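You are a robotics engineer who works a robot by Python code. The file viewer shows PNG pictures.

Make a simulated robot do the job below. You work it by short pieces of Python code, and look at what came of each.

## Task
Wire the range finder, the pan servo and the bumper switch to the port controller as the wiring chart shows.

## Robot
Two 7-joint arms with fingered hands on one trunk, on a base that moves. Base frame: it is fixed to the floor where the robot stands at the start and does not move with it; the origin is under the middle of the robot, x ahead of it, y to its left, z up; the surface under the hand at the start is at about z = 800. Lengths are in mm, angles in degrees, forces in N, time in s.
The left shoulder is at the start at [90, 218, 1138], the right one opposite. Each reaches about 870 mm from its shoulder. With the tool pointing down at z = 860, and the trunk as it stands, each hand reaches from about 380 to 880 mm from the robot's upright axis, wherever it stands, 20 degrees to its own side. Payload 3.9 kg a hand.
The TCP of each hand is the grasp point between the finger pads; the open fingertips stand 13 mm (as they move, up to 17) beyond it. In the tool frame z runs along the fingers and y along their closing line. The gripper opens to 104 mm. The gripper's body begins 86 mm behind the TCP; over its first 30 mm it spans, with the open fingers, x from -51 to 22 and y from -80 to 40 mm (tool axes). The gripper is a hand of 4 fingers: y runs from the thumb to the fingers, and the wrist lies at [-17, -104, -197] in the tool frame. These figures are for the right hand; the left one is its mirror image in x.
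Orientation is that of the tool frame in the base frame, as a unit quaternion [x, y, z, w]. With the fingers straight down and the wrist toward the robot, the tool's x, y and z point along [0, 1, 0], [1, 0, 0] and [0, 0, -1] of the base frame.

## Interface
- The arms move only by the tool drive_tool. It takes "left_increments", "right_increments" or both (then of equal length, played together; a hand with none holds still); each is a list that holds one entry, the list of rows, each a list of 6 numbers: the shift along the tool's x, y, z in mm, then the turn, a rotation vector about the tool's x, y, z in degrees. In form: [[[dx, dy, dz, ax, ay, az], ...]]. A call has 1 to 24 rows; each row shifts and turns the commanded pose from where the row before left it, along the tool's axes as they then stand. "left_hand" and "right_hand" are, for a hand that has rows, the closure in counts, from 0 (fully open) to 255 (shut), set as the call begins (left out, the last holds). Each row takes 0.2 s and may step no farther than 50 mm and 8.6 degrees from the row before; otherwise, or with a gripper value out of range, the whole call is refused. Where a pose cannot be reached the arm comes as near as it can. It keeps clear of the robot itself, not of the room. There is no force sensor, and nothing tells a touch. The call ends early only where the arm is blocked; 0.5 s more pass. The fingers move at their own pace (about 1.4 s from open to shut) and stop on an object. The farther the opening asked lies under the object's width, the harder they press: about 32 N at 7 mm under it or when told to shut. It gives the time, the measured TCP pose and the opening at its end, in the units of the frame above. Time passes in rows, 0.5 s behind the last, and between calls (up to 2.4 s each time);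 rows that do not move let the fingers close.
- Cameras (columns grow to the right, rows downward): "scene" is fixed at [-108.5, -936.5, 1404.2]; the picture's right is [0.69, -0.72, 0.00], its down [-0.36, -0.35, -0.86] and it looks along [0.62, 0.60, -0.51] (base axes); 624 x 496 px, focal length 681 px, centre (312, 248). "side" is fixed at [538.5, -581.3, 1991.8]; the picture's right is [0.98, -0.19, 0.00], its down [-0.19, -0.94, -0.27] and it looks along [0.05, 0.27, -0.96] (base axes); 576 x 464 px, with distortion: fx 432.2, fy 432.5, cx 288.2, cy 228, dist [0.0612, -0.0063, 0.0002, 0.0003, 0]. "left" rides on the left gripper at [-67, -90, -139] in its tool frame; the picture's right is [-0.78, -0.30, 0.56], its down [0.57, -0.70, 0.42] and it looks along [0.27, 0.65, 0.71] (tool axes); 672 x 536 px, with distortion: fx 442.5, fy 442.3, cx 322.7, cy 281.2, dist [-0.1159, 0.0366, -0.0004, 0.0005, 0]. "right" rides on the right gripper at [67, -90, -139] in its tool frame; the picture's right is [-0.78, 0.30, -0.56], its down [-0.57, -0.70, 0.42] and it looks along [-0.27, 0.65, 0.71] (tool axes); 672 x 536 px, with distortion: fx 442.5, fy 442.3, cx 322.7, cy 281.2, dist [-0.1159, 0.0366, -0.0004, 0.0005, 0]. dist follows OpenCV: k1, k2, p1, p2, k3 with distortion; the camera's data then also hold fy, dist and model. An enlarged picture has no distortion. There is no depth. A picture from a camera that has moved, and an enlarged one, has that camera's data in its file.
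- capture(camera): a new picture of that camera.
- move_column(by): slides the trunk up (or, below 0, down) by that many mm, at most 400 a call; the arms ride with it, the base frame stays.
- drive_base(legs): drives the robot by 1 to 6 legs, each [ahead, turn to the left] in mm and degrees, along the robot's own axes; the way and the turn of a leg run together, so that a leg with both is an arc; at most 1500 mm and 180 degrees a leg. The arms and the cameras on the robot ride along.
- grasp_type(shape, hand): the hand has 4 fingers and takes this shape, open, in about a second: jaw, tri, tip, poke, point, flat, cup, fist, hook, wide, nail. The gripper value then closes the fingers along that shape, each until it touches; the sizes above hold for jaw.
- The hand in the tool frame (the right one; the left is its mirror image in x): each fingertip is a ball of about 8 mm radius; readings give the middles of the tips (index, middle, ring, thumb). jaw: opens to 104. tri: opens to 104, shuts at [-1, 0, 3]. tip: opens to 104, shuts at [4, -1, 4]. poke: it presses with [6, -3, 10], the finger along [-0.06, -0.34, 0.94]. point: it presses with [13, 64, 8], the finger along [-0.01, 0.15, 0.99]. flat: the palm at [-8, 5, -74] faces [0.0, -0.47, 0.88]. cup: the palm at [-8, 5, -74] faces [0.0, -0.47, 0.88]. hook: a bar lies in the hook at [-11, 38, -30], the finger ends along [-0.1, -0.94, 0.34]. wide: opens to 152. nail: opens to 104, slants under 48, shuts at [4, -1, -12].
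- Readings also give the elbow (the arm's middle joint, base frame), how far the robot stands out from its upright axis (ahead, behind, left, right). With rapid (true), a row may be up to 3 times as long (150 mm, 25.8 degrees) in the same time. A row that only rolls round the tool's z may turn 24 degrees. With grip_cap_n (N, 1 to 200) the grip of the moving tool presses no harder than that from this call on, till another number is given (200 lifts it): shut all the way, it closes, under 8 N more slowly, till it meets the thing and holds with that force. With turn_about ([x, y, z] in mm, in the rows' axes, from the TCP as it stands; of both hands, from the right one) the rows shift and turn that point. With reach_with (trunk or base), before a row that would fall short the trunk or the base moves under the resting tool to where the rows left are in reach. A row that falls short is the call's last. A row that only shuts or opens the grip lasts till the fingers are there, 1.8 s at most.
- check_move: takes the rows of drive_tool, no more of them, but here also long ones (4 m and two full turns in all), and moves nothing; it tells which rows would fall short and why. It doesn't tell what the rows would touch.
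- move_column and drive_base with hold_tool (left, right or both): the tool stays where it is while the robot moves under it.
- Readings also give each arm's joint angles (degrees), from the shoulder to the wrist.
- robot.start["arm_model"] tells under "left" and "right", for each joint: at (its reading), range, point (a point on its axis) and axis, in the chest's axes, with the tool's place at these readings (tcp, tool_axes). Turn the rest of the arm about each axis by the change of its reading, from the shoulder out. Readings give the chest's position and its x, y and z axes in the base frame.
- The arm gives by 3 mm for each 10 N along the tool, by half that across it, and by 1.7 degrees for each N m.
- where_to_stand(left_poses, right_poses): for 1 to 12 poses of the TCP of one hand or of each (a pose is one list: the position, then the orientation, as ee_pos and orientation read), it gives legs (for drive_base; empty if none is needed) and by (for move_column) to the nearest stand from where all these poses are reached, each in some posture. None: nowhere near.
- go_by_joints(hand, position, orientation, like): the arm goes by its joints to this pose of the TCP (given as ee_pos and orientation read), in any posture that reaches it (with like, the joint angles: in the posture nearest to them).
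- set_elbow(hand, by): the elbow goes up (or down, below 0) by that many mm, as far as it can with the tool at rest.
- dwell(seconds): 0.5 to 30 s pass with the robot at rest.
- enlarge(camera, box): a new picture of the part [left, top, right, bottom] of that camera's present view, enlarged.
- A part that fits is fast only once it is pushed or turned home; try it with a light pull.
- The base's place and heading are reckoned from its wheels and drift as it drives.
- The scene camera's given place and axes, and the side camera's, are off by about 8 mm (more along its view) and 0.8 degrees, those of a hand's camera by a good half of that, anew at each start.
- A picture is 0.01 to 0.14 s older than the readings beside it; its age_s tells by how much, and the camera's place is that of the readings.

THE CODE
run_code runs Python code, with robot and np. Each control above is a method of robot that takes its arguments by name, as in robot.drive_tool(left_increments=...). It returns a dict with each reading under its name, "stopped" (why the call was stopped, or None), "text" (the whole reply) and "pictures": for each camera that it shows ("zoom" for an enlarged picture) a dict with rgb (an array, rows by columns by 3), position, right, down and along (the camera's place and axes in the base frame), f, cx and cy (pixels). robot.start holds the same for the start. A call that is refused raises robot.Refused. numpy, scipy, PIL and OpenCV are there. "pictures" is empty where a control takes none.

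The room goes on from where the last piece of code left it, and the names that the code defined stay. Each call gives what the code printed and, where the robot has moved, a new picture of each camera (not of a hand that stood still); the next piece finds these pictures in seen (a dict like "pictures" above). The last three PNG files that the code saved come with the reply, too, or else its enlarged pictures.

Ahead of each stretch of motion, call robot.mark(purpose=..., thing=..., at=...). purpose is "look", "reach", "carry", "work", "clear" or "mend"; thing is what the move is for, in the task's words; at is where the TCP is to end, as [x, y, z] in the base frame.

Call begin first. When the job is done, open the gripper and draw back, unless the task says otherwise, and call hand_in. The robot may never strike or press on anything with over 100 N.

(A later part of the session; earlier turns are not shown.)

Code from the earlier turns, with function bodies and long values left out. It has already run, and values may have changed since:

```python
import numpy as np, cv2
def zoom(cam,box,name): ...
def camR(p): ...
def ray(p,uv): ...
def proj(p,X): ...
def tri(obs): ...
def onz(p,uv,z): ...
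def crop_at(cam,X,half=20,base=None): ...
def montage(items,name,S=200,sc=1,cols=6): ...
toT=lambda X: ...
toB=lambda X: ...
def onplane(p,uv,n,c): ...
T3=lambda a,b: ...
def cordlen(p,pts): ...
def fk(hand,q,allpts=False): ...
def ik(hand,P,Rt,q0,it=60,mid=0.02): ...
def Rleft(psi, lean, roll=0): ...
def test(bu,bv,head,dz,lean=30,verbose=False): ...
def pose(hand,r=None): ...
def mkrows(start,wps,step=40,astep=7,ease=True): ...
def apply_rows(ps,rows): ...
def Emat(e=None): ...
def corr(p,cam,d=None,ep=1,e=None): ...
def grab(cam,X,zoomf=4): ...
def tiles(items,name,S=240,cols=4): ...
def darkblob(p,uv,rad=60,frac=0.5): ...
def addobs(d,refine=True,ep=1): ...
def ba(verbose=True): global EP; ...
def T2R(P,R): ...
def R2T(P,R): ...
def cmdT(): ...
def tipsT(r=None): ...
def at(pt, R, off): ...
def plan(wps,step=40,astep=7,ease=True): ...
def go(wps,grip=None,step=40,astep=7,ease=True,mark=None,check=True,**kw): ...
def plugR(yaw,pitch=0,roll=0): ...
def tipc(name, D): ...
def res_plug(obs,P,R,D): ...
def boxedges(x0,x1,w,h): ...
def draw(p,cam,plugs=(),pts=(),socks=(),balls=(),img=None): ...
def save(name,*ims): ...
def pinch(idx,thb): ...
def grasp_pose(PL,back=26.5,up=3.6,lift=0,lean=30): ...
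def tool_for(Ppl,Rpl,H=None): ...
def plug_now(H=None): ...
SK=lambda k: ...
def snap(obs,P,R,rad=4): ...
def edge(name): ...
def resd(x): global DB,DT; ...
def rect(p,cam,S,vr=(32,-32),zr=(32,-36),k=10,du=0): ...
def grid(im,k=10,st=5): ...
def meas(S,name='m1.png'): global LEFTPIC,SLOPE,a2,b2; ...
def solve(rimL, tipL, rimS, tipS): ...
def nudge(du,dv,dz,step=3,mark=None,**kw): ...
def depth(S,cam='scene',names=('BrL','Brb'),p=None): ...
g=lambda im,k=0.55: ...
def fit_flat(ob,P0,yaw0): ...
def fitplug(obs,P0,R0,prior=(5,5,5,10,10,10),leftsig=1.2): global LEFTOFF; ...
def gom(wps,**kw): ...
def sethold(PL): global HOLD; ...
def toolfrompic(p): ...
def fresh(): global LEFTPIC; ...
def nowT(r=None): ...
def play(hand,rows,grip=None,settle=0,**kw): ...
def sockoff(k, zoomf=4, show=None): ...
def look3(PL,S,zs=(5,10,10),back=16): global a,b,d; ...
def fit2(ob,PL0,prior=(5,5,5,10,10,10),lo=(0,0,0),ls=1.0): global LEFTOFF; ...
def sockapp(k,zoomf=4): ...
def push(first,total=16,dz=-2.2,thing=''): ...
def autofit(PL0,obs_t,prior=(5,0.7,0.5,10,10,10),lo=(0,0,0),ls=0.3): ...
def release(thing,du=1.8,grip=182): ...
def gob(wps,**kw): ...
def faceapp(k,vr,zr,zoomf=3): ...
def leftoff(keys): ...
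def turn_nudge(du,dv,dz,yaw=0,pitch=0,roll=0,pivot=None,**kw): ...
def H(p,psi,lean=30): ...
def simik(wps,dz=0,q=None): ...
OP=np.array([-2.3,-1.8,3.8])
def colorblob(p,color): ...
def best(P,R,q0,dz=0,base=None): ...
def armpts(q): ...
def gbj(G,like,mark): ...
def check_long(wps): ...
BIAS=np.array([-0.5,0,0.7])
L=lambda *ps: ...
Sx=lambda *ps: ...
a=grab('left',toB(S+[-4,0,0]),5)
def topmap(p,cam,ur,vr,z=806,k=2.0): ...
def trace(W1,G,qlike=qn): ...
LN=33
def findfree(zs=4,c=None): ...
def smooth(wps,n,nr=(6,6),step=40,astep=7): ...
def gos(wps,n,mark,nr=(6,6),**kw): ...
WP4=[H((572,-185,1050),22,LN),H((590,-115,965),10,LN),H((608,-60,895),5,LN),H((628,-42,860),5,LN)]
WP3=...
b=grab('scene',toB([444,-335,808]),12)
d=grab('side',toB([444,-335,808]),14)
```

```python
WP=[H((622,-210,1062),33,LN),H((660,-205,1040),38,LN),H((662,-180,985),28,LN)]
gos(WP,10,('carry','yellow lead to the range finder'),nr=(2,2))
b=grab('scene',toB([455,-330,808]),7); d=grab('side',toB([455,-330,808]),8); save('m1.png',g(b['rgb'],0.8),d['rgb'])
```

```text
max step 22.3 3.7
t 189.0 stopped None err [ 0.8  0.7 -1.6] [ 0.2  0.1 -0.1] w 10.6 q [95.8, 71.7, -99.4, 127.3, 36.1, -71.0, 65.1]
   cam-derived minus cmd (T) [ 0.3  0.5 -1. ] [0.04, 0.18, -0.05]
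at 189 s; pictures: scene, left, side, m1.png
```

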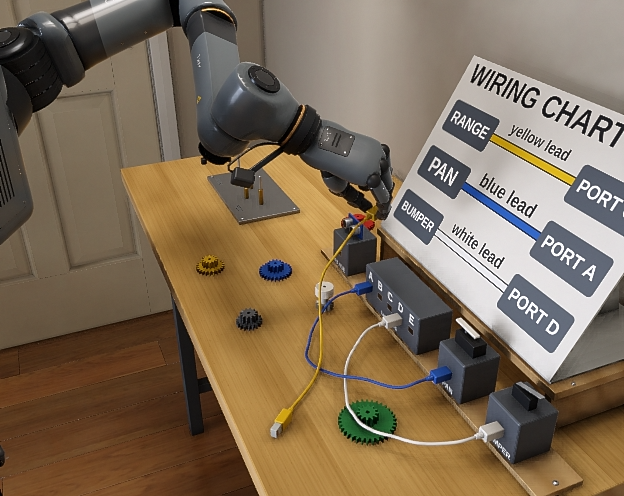

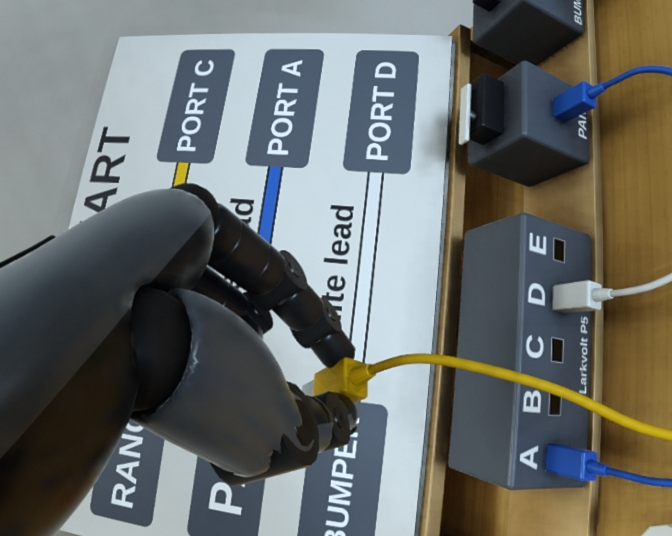

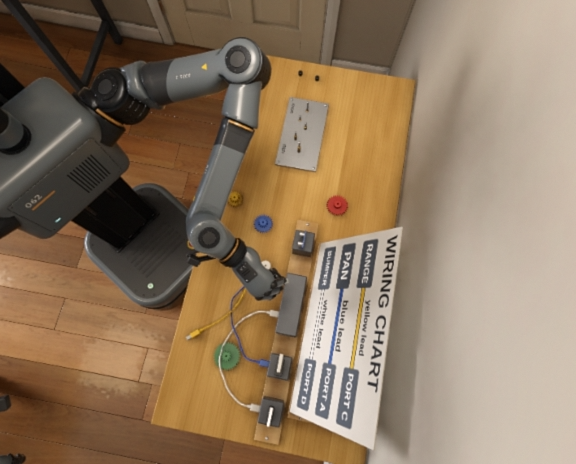

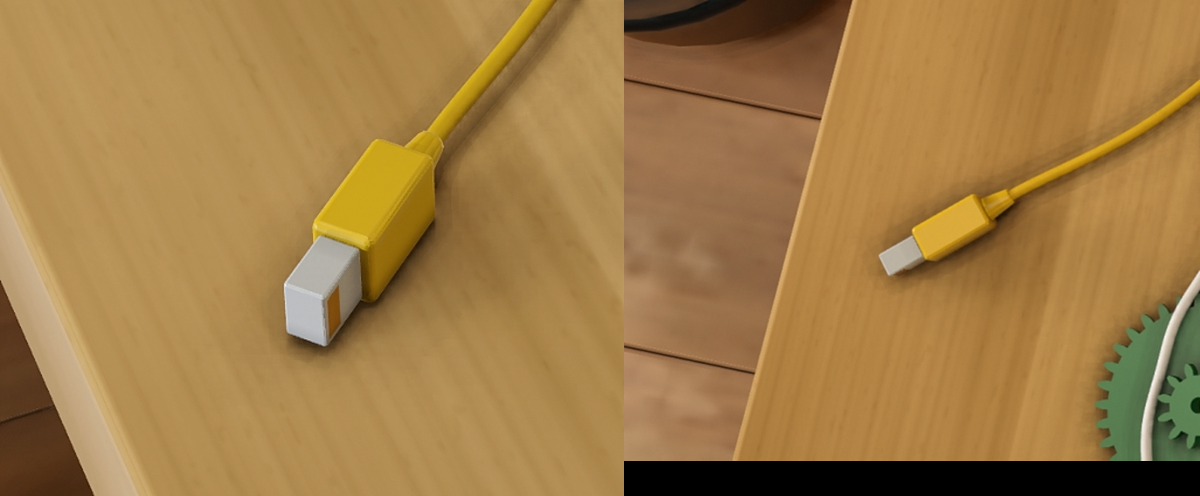

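```python
S=SK('sR')
G8=tool_for(S+[-9,0,0.3],plugR(0)); G8=(G8[0]-BIAS,G8[1]); G25=(G8[0]+[-14,-4,10],G8[1])
WP=[H((642,-125,945),16,LN),H((624,-68,888),8,LN),G25,G8]
simik(WP)
gos(WP,13,('carry','yellow lead plug to the range finder'),nr=(2,4),grip=255,grip_cap_n=18,settle=0.5)
print(plug_now()[0]-S)
look3(plug_now(),S)
e1=grab('scene',toB([455,-330,808]),7); e2=grab('side',toB([455,-330,808]),8); save('m2.png',g(e1['rgb'],0.8),e2['rgb'])
```

```text
[ 642. -126.  950.] [ 63.  85. -76. 137.  22. -62.  52.] 0.0 7 elbow [ 496.  298. 1155.]
[624. -69. 893.] [ 38.  96. -67. 141.   5. -44.  53.] 0.0 3 elbow [ 447.  356. 1155.]
[626. -44. 859.] [ 25.  99. -61. 136.  -8. -34.  60.] 0.0 8 elbow [ 431.  370. 1153.]
[640. -40. 849.] [ 21.  97. -58. 133.  -8. -32.  59.] 0.0 11 elbow [ 431.  371. 1143.]
max step 22.6 3.6
t 191.9 stopped None err [-2.4  1.  -0.9] [ 0.1  0.  -0.2] w 9.6 q [65.7, 100.5, -106.4, 132.0, -20.1, -30.0, 75.3]
   cam-derived minus cmd (T) [-2.4  1.1  0.1] [0.02, 0.01, -0.13]
[-10.9   1.   -0.3]
at 193 s; pictures: scene, left, side, m1.png, m2.png
```

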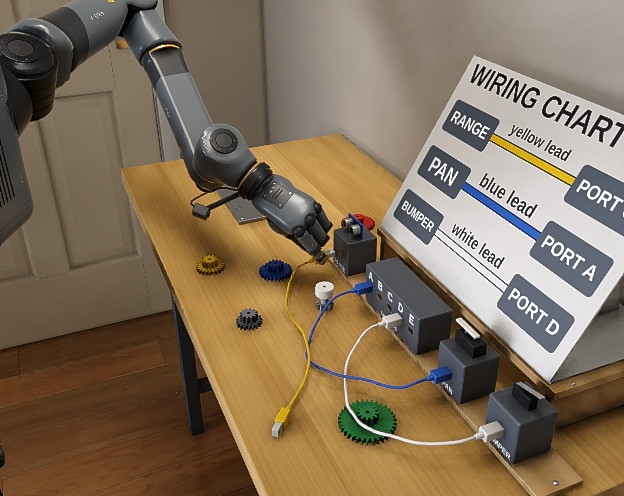

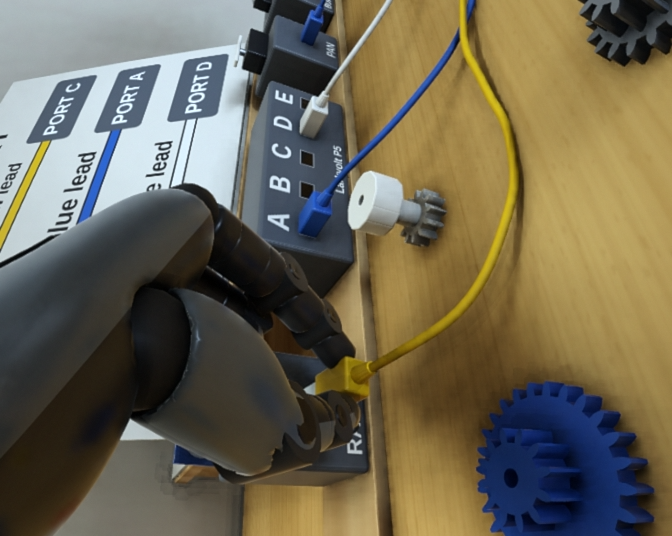

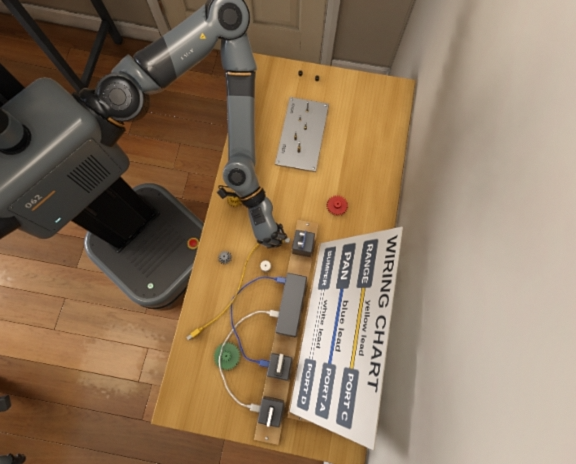

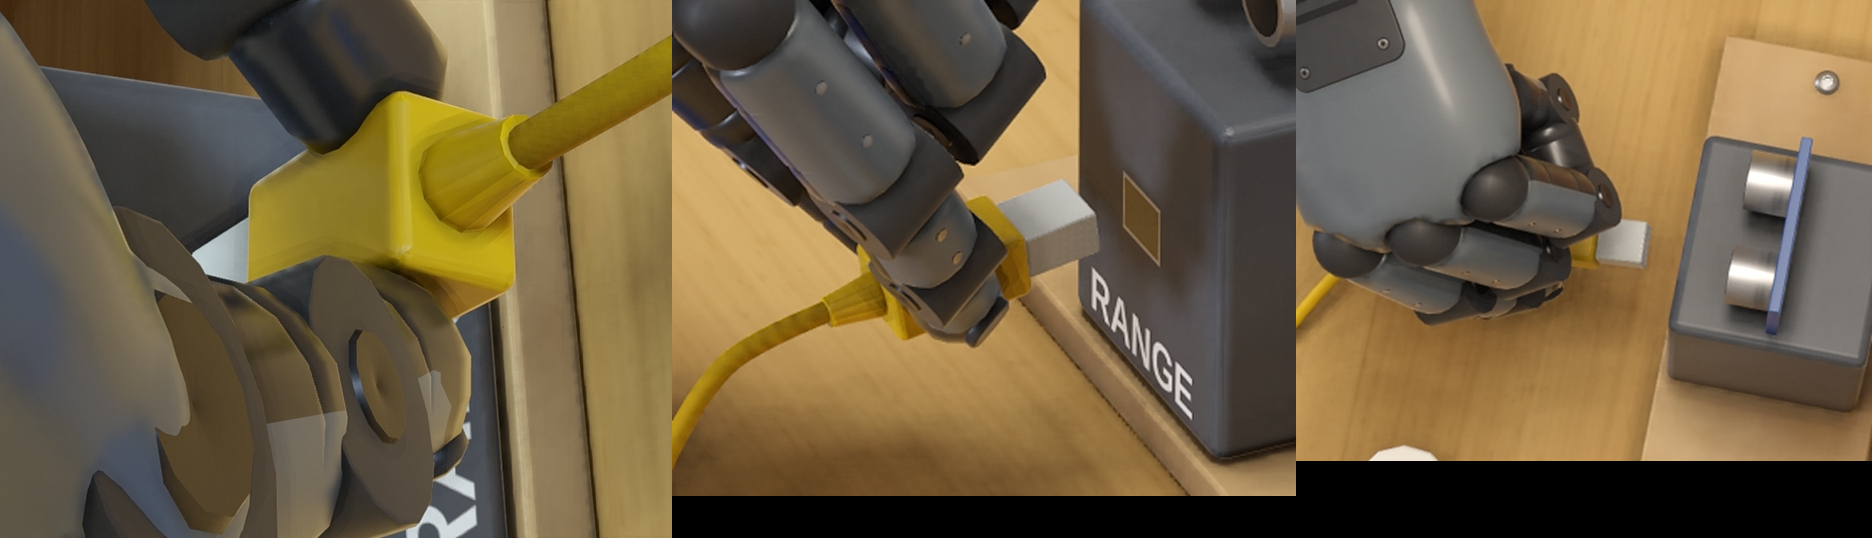

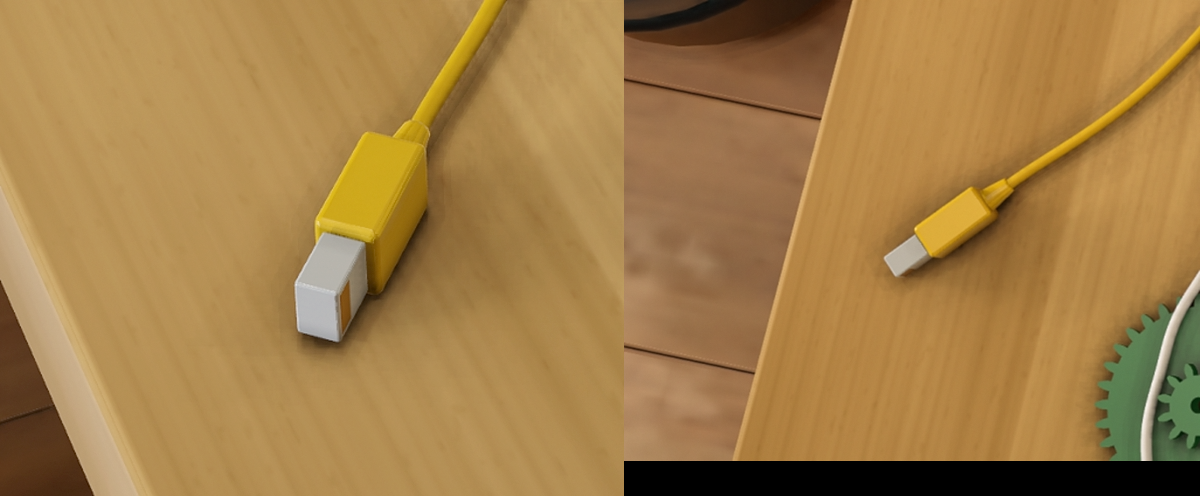

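```python
lo=leftoff(['sB','sC'])
Sx=lambda *ps:[(x-672,y) for x,y in ps]; Dx=lambda *ps:[(x-1296,y) for x,y in ps]
ob=[('left',a,{'BtR':[(268,173),(295,157),(372,110)],'Bft':[(250,205),(249,260)],'BrR':[(425,96),(480,111)],'Brb':[(513,210),(514,270)],'BbL':[(500,294),(465,312)],'TtR':[(205,243),(240,223)]}),
    ('scene',b,{'TtL':Sx((1010,199),(1050,184)),'Tft':Sx((1072,189),(1090,208)),'TfR':Sx((1097,225),(1099,245)),'TbR':Sx((1045,270),(1085,256)),'Brb':Sx((890,325),(897,334))}),
    ('side',d,{'Tft':Dx((1650,232),(1648,258)),'TtL':Dx((1628,220),(1642,221)),'TbR':Dx((1605,265),(1635,267))})]
PL=fit2(ob,plug_now(),prior=(5,5,5,10,10,10),lo=lo,ls=0.7); sethold(PL)
```

```text
sB 1.25 0.75 score 0.84
sC 1.3 0.7 score 0.97
leftoff [-0.61, -0.59, -0.48]
P [666.25, -38.05, 842.65] yaw,pitchup,roll 1.3 8.1 2.4 leftoff [0.37, 0.3, 0.18] sd [0.18, 0.27, 0.24, 1.28, 0.68, 0.53] res [('le:BtR', -2.7), ('si:Tft', 2.4), ('si:Tft', 4.0)]
P [666.13, -38.04, 842.77] yaw,pitchup,roll 1.7 8.7 2.9 leftoff [-0.01, 0.19, 0.08] sd [0.15, 0.24, 0.2, 1.1, 0.6, 0.53] res [('le:BtR', -2.2), ('si:Tft', 3.3)]
rel. socket [-10.3   0.6   3.1]
hold [20.1  5.7 20.6] [-166.7  -26.2  -35.2]
at 193 s; pictures: fit.png
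```

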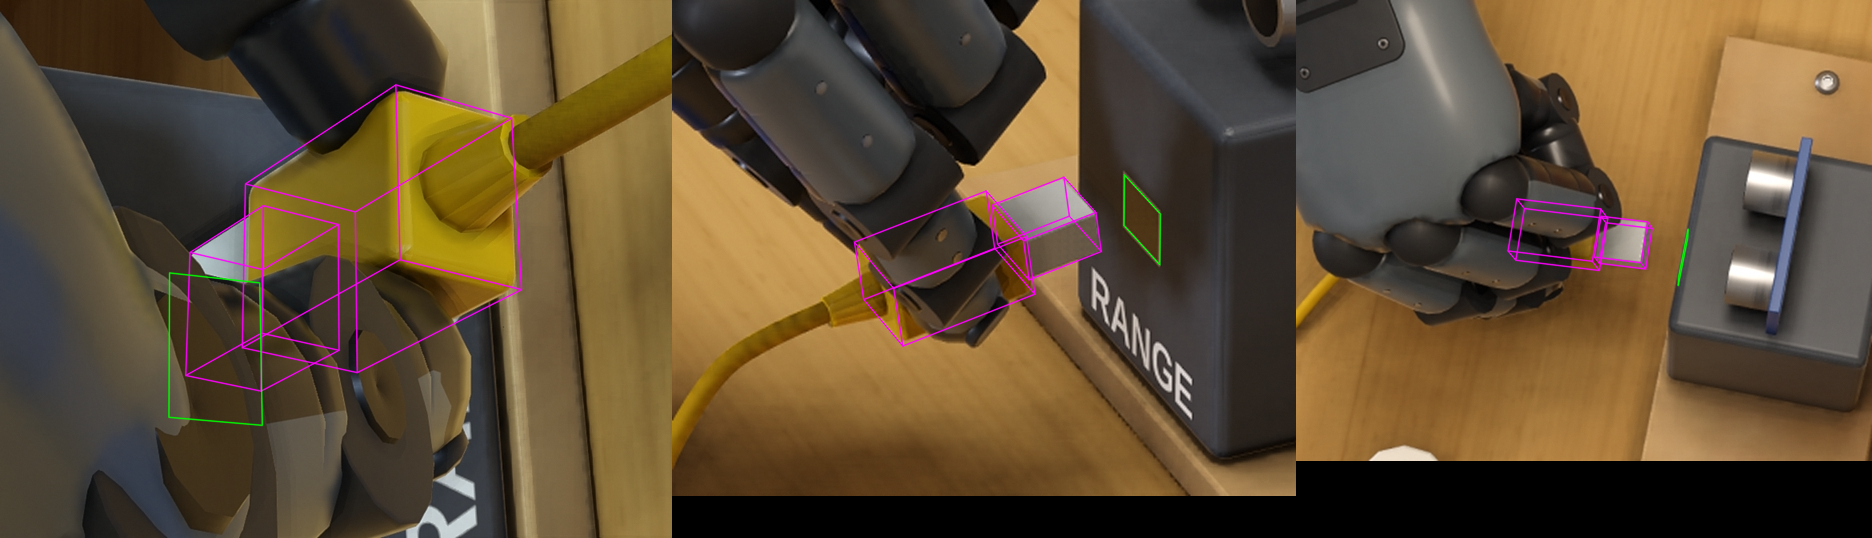

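```python
gom([tool_for(S+[-2.0,0,0],plugR(0,5.5))],step=4,astep=2.5,mark=('carry','yellow lead plug to the range finder'),settle=0.5)
print(plug_now()[0]-S)
look3(plug_now(),S); meas(S,'m2.png')
```

```text
cmd-true [ 3.  -0.7  0.3]
t 193.5 stopped None err [-0.5  0.8 -0.2] [ 0.  -0.1 -0.1] w 9.1 q [63.9, 101.4, -103.5, 127.3, -25.6, -21.1, 83.5]
   cam-derived minus cmd (T) [-0.9  0.4  0.9] [0.11, -0.0, 0.12]
n 3 tips tool [-8.1, 10.0, 3.6] [0.6, -13.8, 2.9] | T index [645.8 -50.8 843.7] thumb [646.7 -25.5 843.2] mid [646.3 -38.2 843.4]
[ 0.1 -0.1  1.3]
at 194 s; pictures: scene, left, side, m1.png, m2.png
```

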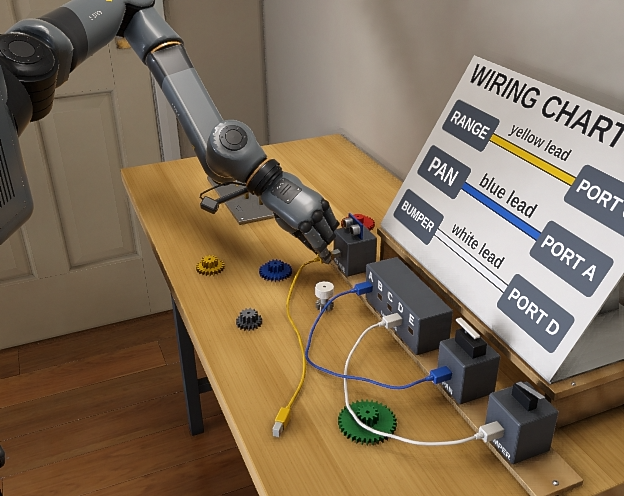

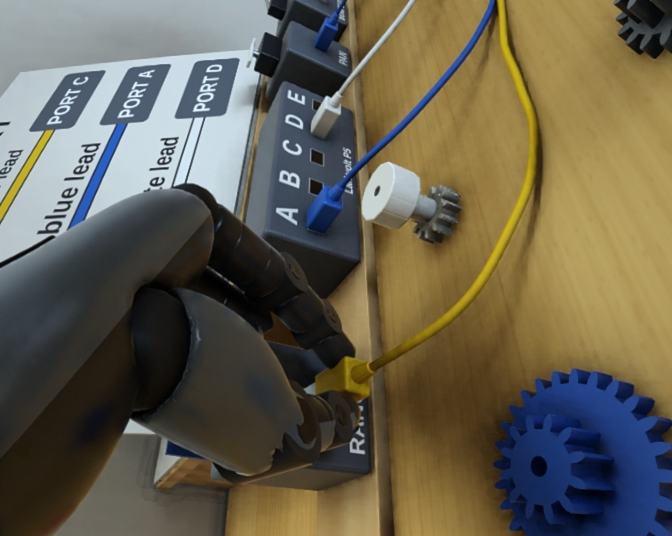

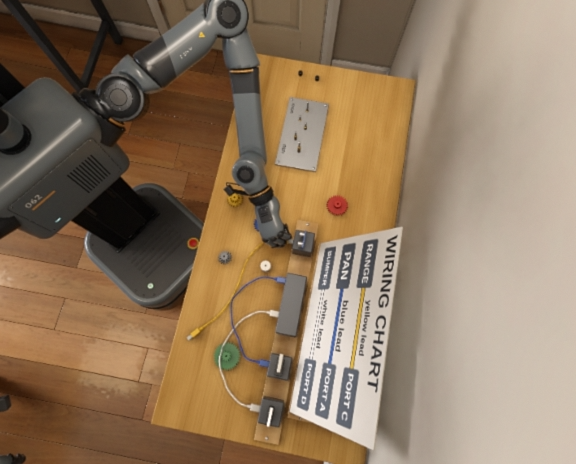

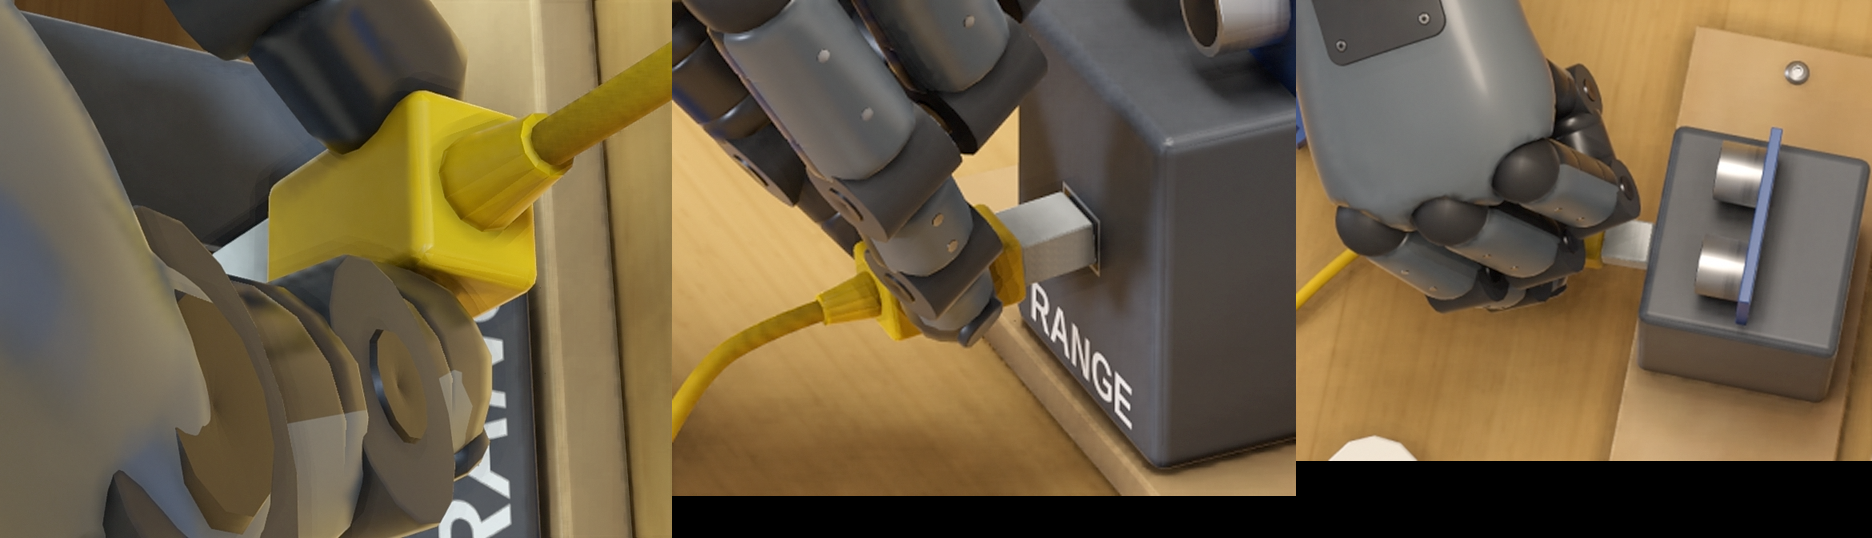

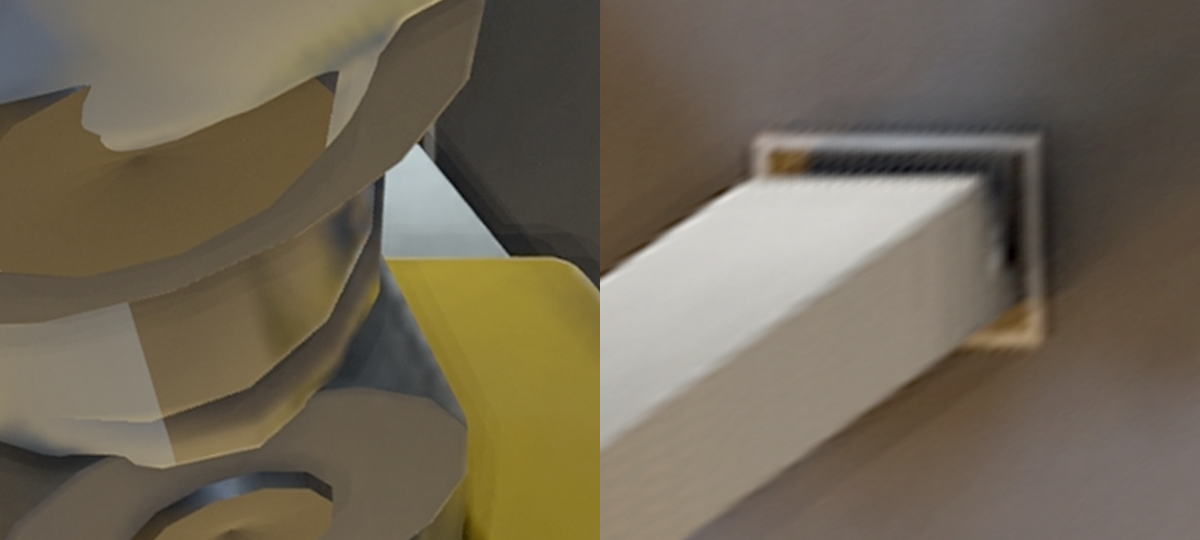

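```python
lo=leftoff(['sB','sC'])
ob=[('left',a,{'BtR':[(288,172),(315,156),(395,109)],'Bft':[(270,205),(269,260)],'BrR':[(445,95),(500,110)],'Brb':[(533,210),(535,270)],'BbL':[(520,294),(488,313)],'TtR':[(225,242),(260,222)]}),
    ('scene',b,{'TtL':Sx((1005,211),(1050,197)),'Tft':Sx((1070,199),(1088,218)),'TbR':Sx((1040,279),(1075,269)),'Brb':Sx((885,325),(892,334)),'BrL':Sx((855,249),(856,265))}),
    ('side',d,{'TtL':Dx((1635,221),(1646,223)),'TbR':Dx((1612,265),(1638,268))})]
PL=fit2(ob,(S+[-1,0,0],plugR(0,5.5)),prior=(5,5,5,10,10,10),lo=lo,ls=0.7); sethold(PL)
solve((437,128),(416,143),(447,130),(382,175))
```

```text
sB 0.75 1.15 score 0.82
sC 0.8 1.15 score 0.97
leftoff [-0.47, -0.18, -0.92]
P [676.24, -39.02, 840.23] yaw,pitchup,roll -0.5 4.6 -1.3 leftoff [0.77, 0.11, 0.38] sd [0.18, 0.27, 0.26, 1.36, 0.75, 0.63] res [('le:BtR', -3.4), ('le:BrR', 1.5)]
P [676.07, -38.68, 840.26] yaw,pitchup,roll 0.6 5.8 -0.0 leftoff [0.13, 0.1, 0.15] sd [0.15, 0.24, 0.21, 1.0, 0.57, 0.47] res [('le:BtR', -1.6)]
rel. socket [-0.4 -0.   0.6]
hold [20.1  5.5 20.4] [-166.9  -25.7  -34.8]
gap,dv,dz [0.97, -0.04, 0.64] res [0.2]
at 194 s; pictures: fit.png
```

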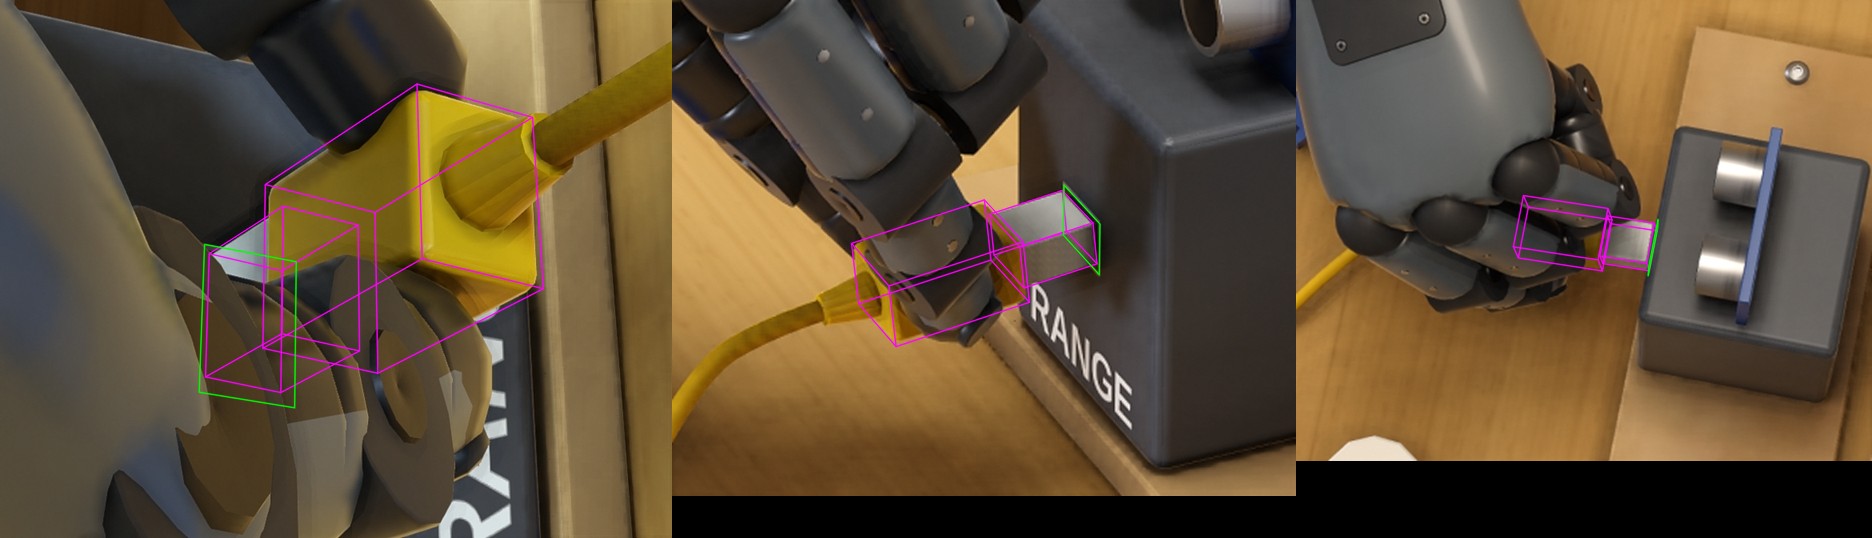

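```python
P,R=cmdT()
go([(P+[0.3,0,-0.55],R),(P+[2.2,0,-0.5],R),(P+[4.5,0,0.0],R),(P+[6.5,0,1.2],R),(P+[8.5,0,2.0],R)],step=2.2,ease=False,check=False,mark=('work','yellow lead plug into the range finder'),settle=0.5)
print(plug_now()[0]-S)
look3((S+[7,0,0],plugR(0)),S); depth(S)
```

```text
t 195.4 stopped None err [-1.   1.6 -0.3] [ 0.3 -0.1  0.1] w 9.4 q [64.3, 101.1, -103.0, 126.1, -24.6, -19.9, 83.1]
   cam-derived minus cmd (T) [-0.9  0.7  0.3] [-0.04, 0.04, 0.16]
n 5 tips tool [-7.8, 8.9, 4.6] [2.2, -13.7, 2.0] | T index [654.7 -49.5 844.2] thumb [656.1 -24.8 846.1] mid [655.4 -37.2 845.1]
[8.4 0.3 2.8]
depth by ('BrL', 'Brb') [8.4, 12.5]
at 196 s; pictures: scene, left, side, m1.png
```

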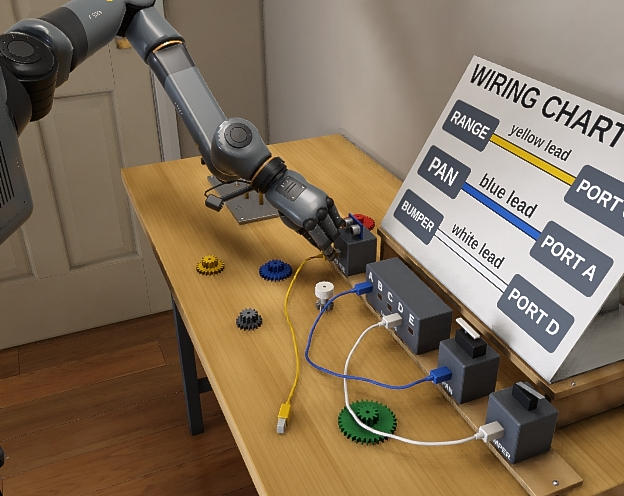

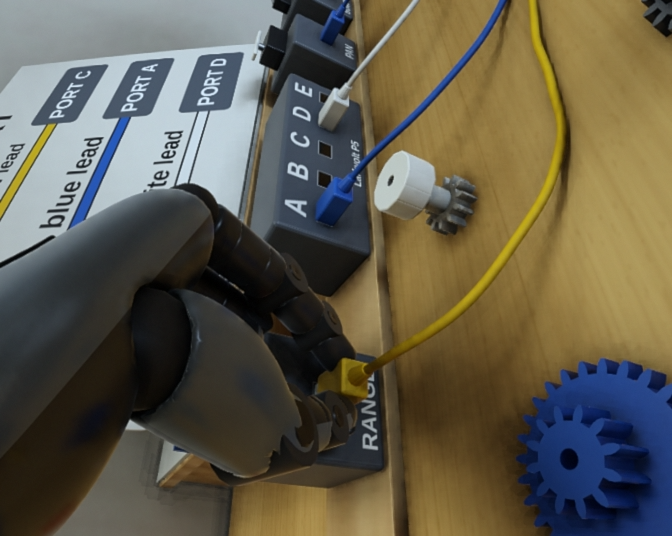

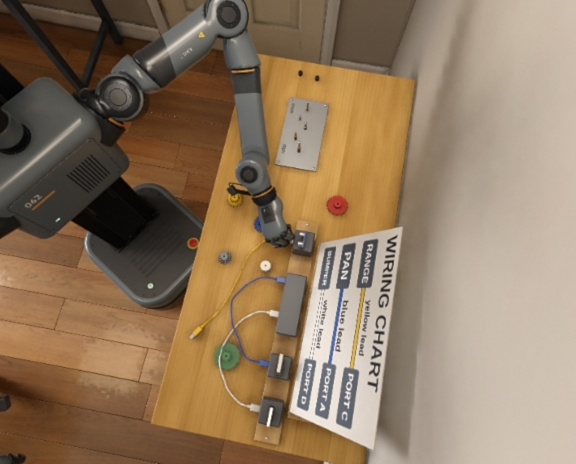

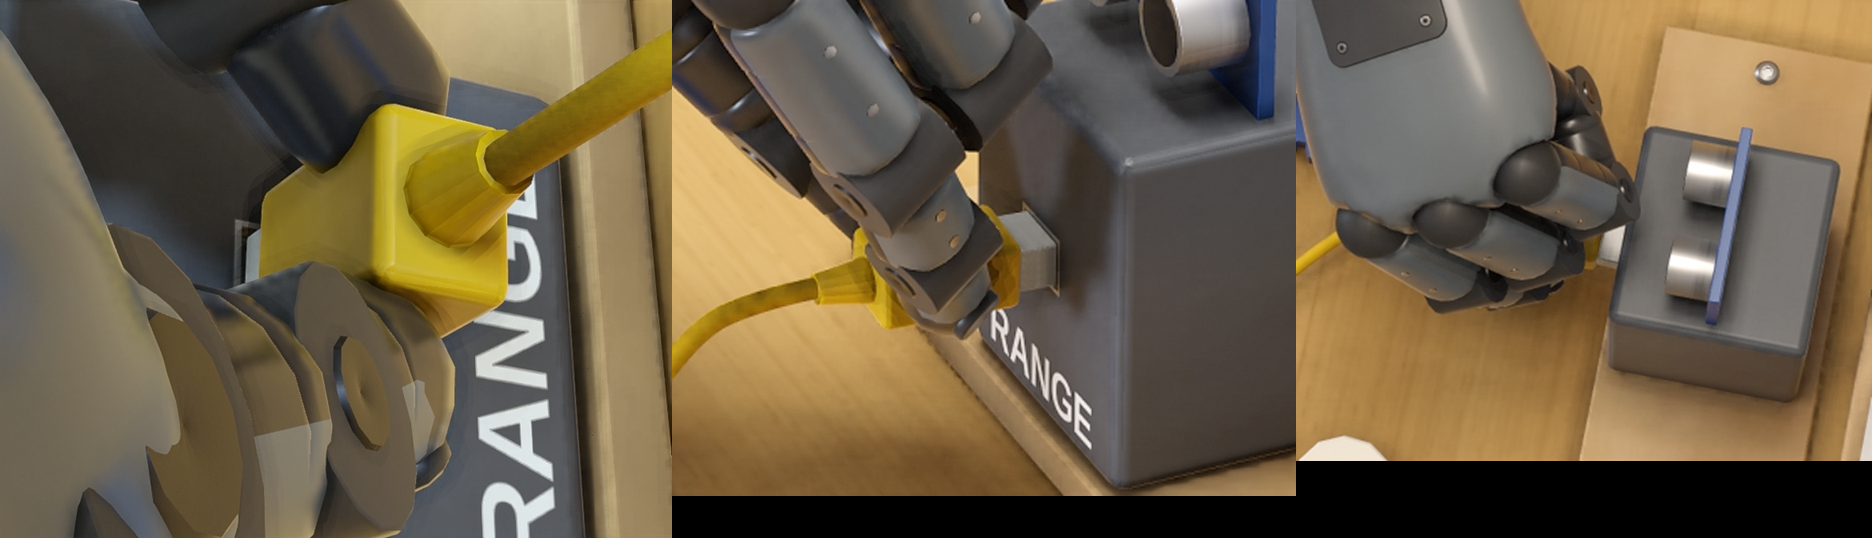

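```python
lo=leftoff(['sB','sC'])
bb=grab('scene',toB(S+[-10,0,0]),16)
ob=[('left',a,{'BtR':[(278,183),(298,170),(358,122)],'Bft':[(262,215),(260,265)],'BrR':[(400,105),(465,121)],'Brb':[(506,220),(507,280)],'BbL':[(490,314),(455,333)]}),
    ('scene',b,{'TtL':Sx((1005,215),(1018,212)),'TbR':Sx((1028,290),(1045,287)),'Brb':Sx((877,313),(885,323)),'BrL':Sx((853,238),(852,255)),'BbR':Sx((898,326),(908,325),(1008,308)),'BfR':Sx((1020,255),(1018,295))})]
PL=fit2(ob,(S+[8,0,0],plugR(0)),prior=(5,.5,.4,3,10,10),lo=lo,ls=0.5)
```

```text
sB 1.45 1.1 score 0.84
sC 1.6 1.15 score 0.97
leftoff [-0.85, -0.39, -0.7]
P [683.12, -38.69, 839.58] yaw,pitchup,roll -2.4 -1.7 0.8 leftoff [0.88, -0.07, 0.26] sd [0.19, 0.33, 0.22, 0.9, 0.37, 0.53] res [('sc:Brb', -2.9), ('sc:Brb', -3.3)]
P [683.16, -38.67, 839.71] yaw,pitchup,roll -2.3 -1.2 0.7 leftoff [0.45, 0.17, 0.4] sd [0.17, 0.33, 0.23, 0.85, 0.38, 0.47] res [('le:BtR', -2.6)]
rel. socket [ 6.7 -0.   0.1]
at 196 s; pictures: fit.png
```

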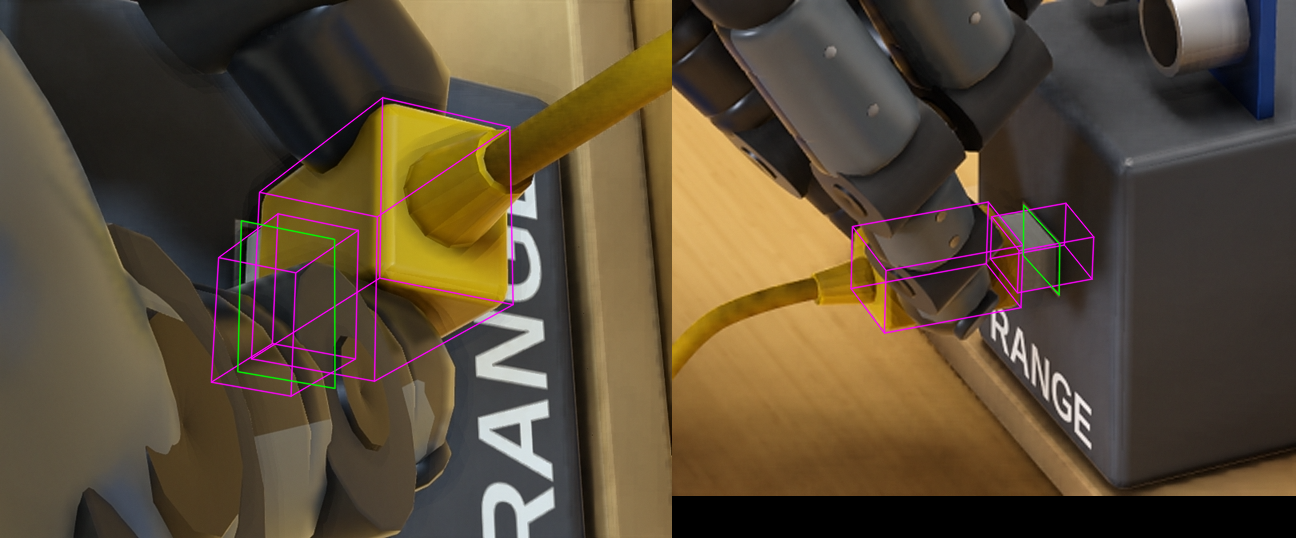

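```python
P,R=cmdT(); Q=plugR(1.5); c=P+R@OP; P1=c+Q@(P-c); R1=Q@R
go([(P1+[2.5,-1.6,-0.7],R1),(P1+[13,-2.5,-1.5],R1)],step=2.8,ease=False,check=False,mark=('work','yellow lead plug into the range finder'),grip=255,grip_cap_n=24,settle=0.5)
print('cmd',cmdT()[0],'now',nowT()[0])
look3((S+[12,0,0],plugR(0)),S); depth(S)
```

```text
t 197.3 stopped None err [-5.   4.1 -0.1] [ 0.3  0.4 -0.3] w 8.8 q [67.8, 99.5, -106.4, 124.7, -22.7, -20.7, 83.2]
   cam-derived minus cmd (T) [-7.   1.   1.2] [0.05, 0.49, -0.04]
n 5 tips tool [-6.7, 7.8, 2.6] [2.2, -13.7, 2.0] | T index [661.5 -50.2 845.5] thumb [662.6 -27.  845.5] mid [662.  -38.6 845.5]
cmd [670.6 -41.5 847.9] now [663.6 -40.5 849.1]
depth by ('BrL', 'Brb') [13.4, 13.2]
at 199 s; pictures: scene, left, side, m1.png
```

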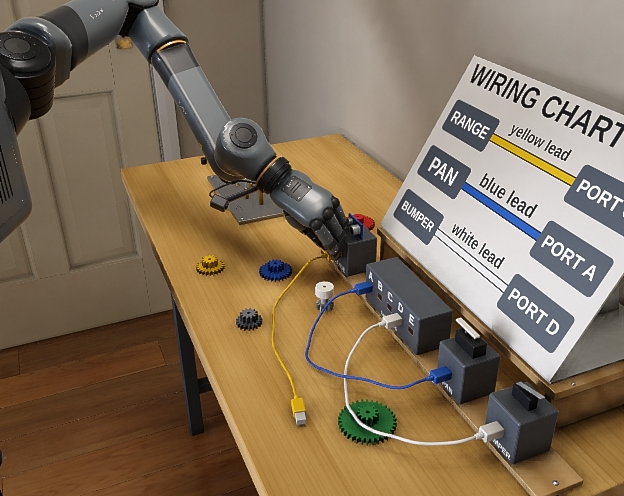

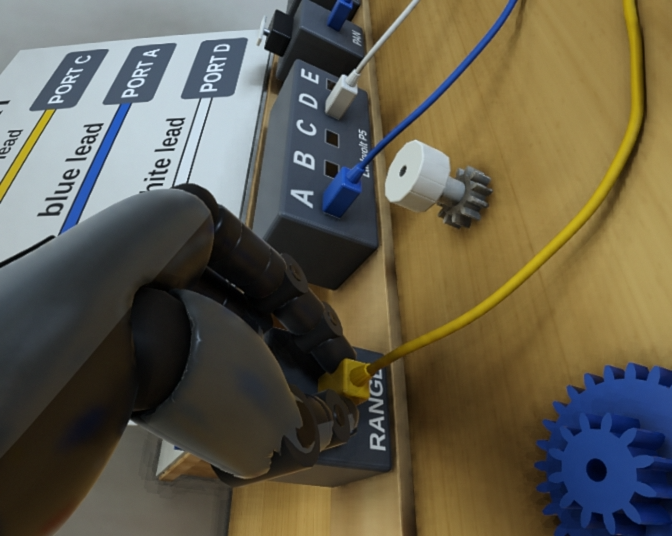

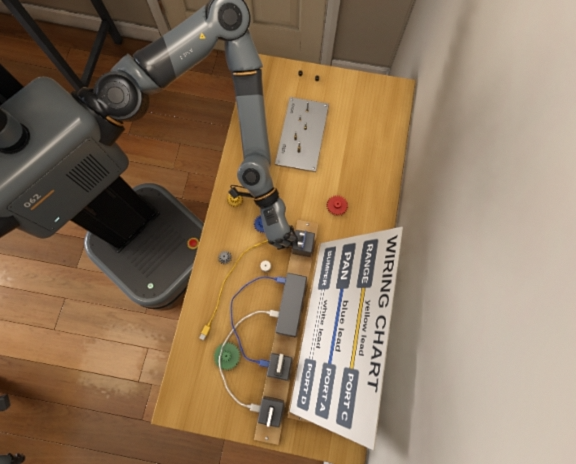

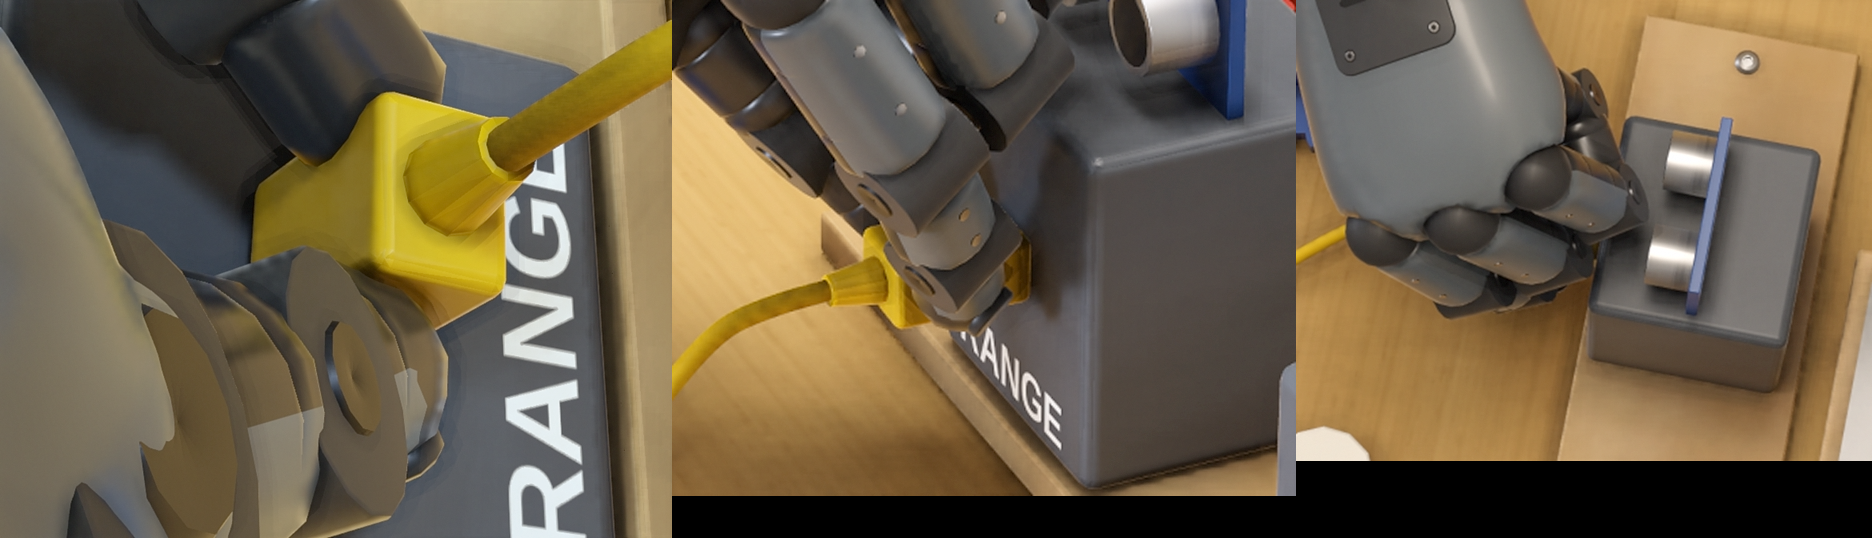

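```python
r=nudge(-8.7,0.3,0.8,step=3,mark=('work','yellow lead plug in the range finder, light pull'),settle=0.5)
print('cmd',cmdT()[0],'now',nowT()[0])
im=g(grab('scene',toB(S+[-8,0,0]),16)['rgb'],0.6); depth(S)
e1=grab('scene',toB([478,-325,808]),9); e2=grab('side',toB([478,-325,808]),10); save('m1.png',im,g(e1['rgb'],0.8),e2['rgb'])
```

```text
t 200.1 stopped None err [ 1.5  0.9 -0.2] [0.1 0.1 0. ] w 6.8 q [67.3, 100.1, -106.2, 125.6, -23.4, -21.6, 83.4]
   cam-derived minus cmd (T) [0.  1.9 1.4] [-0.0, 0.03, 0.11]
n 3 tips tool [-7.2, 8.8, 4.1] [1.7, -12.7, 1.7] | T index [660.5 -50.3 845.2] thumb [660.7 -26.9 846.7] mid [660.6 -38.6 845.9]
plug by reading [13.7 -0.   3.1]
cmd [661.9 -41.2 848.7] now [661.9 -39.3 850.1]
depth by ('BrL', 'Brb') [13.2, 13.1]
at 201 s; pictures: scene, side, m1.png
```

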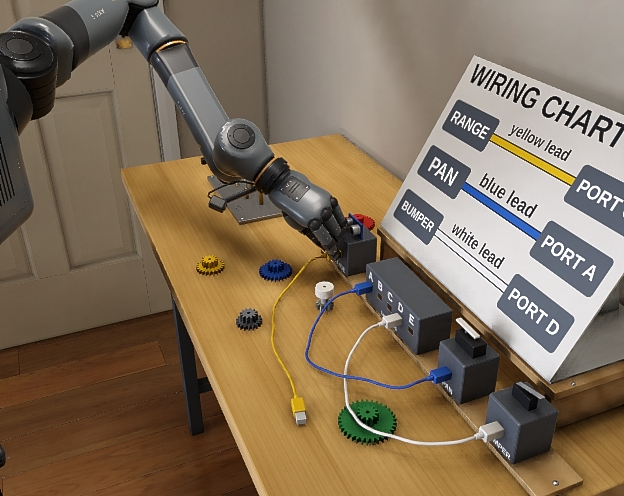

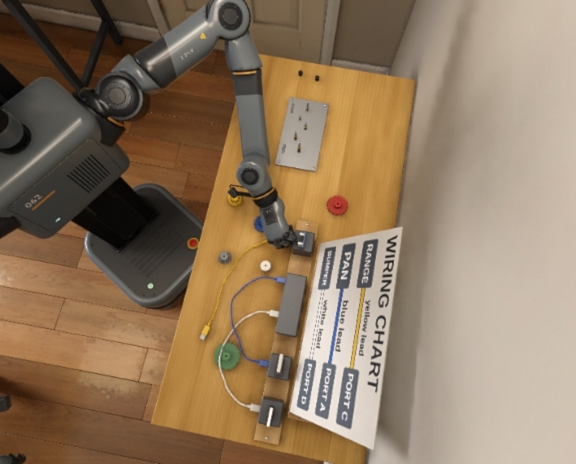

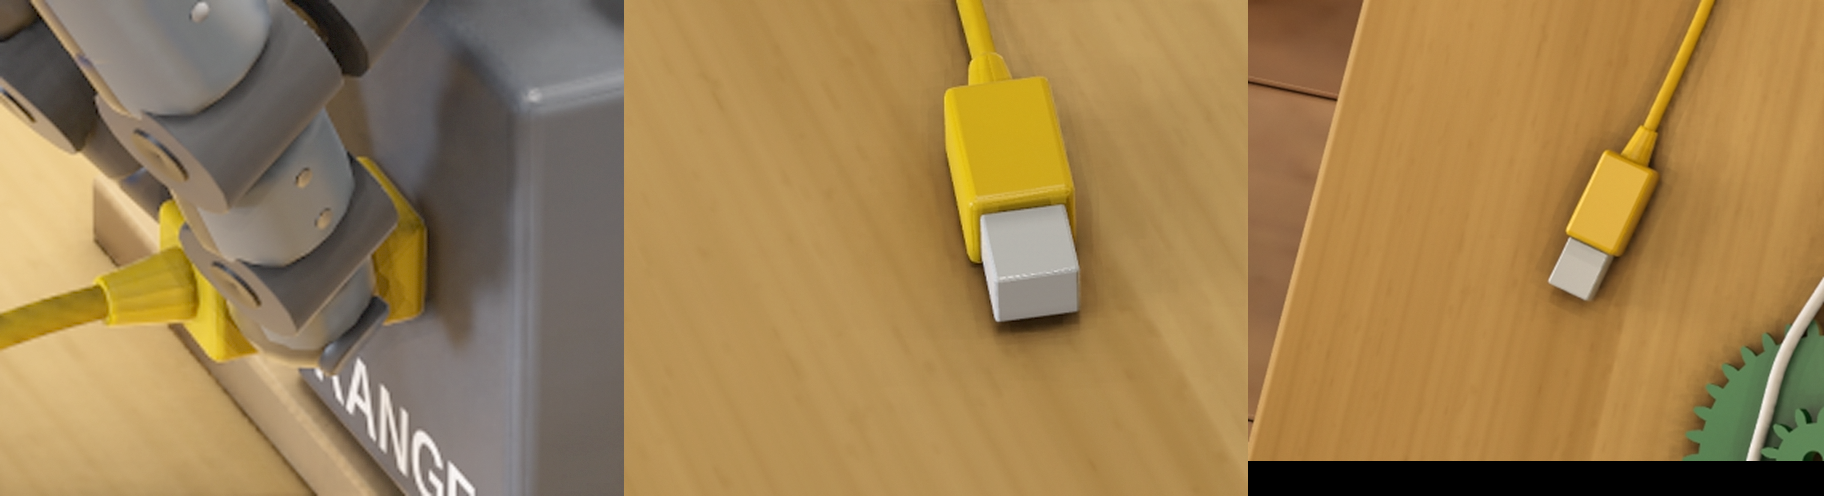

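```python
release('yellow lead plug in the range finder',du=1.3)
S=SK('sD'); PD=(S+[12.7,0,0],plugR(0)); Gh=grasp_pose(PD,back=28,up=2.8,lift=17,lean=31); Gh=(Gh[0]-BIAS,Gh[1])
P0,R0=cmdT()
WP=[(P0+[-10,-2,26],R0),(np.array([640,-100,895.]),R0),(Gh[0]+[-12,40,28],Gh[1]),(Gh[0]+[-3,4,11],Gh[1]),Gh]
gos(WP,11,('reach','white lead plug in port D'),nr=(2,3),settle=0.5)
print(tipsT())
look3(PD,S); depth(SK('sR'))
```

```text
t 201.6 stopped None err [-0.8  1.5  1.2] [ 0.2  0.  -0.2] w 23.0 q [67.3, 99.9, -106.2, 125.4, -23.3, -21.4, 83.3]
   cam-derived minus cmd (T) [-2.   0.4  0.6] [0.02, 0.12, -0.12]
max step 33.2 1.7
t 204.3 stopped None err [2.1 1.5 0.5] [ 0.1 -0.   0.3] w 29.9 q [84.3, 65.3, -107.4, 113.2, 11.8, -37.4, 63.6]
   cam-derived minus cmd (T) [-1.6  1.3  1.1] [-0.09, 0.15, 0.31]
[[ 658.5 -260.7  860.3]
 [ 645.9 -231.1  909.3]
 [ 656.4 -221.8  924.1]
 [ 656.5 -215.2  858.3]]
depth by ('BrL', 'Brb') [11.6, 13.1]
at 205 s; pictures: scene, left, side, m1.png
```

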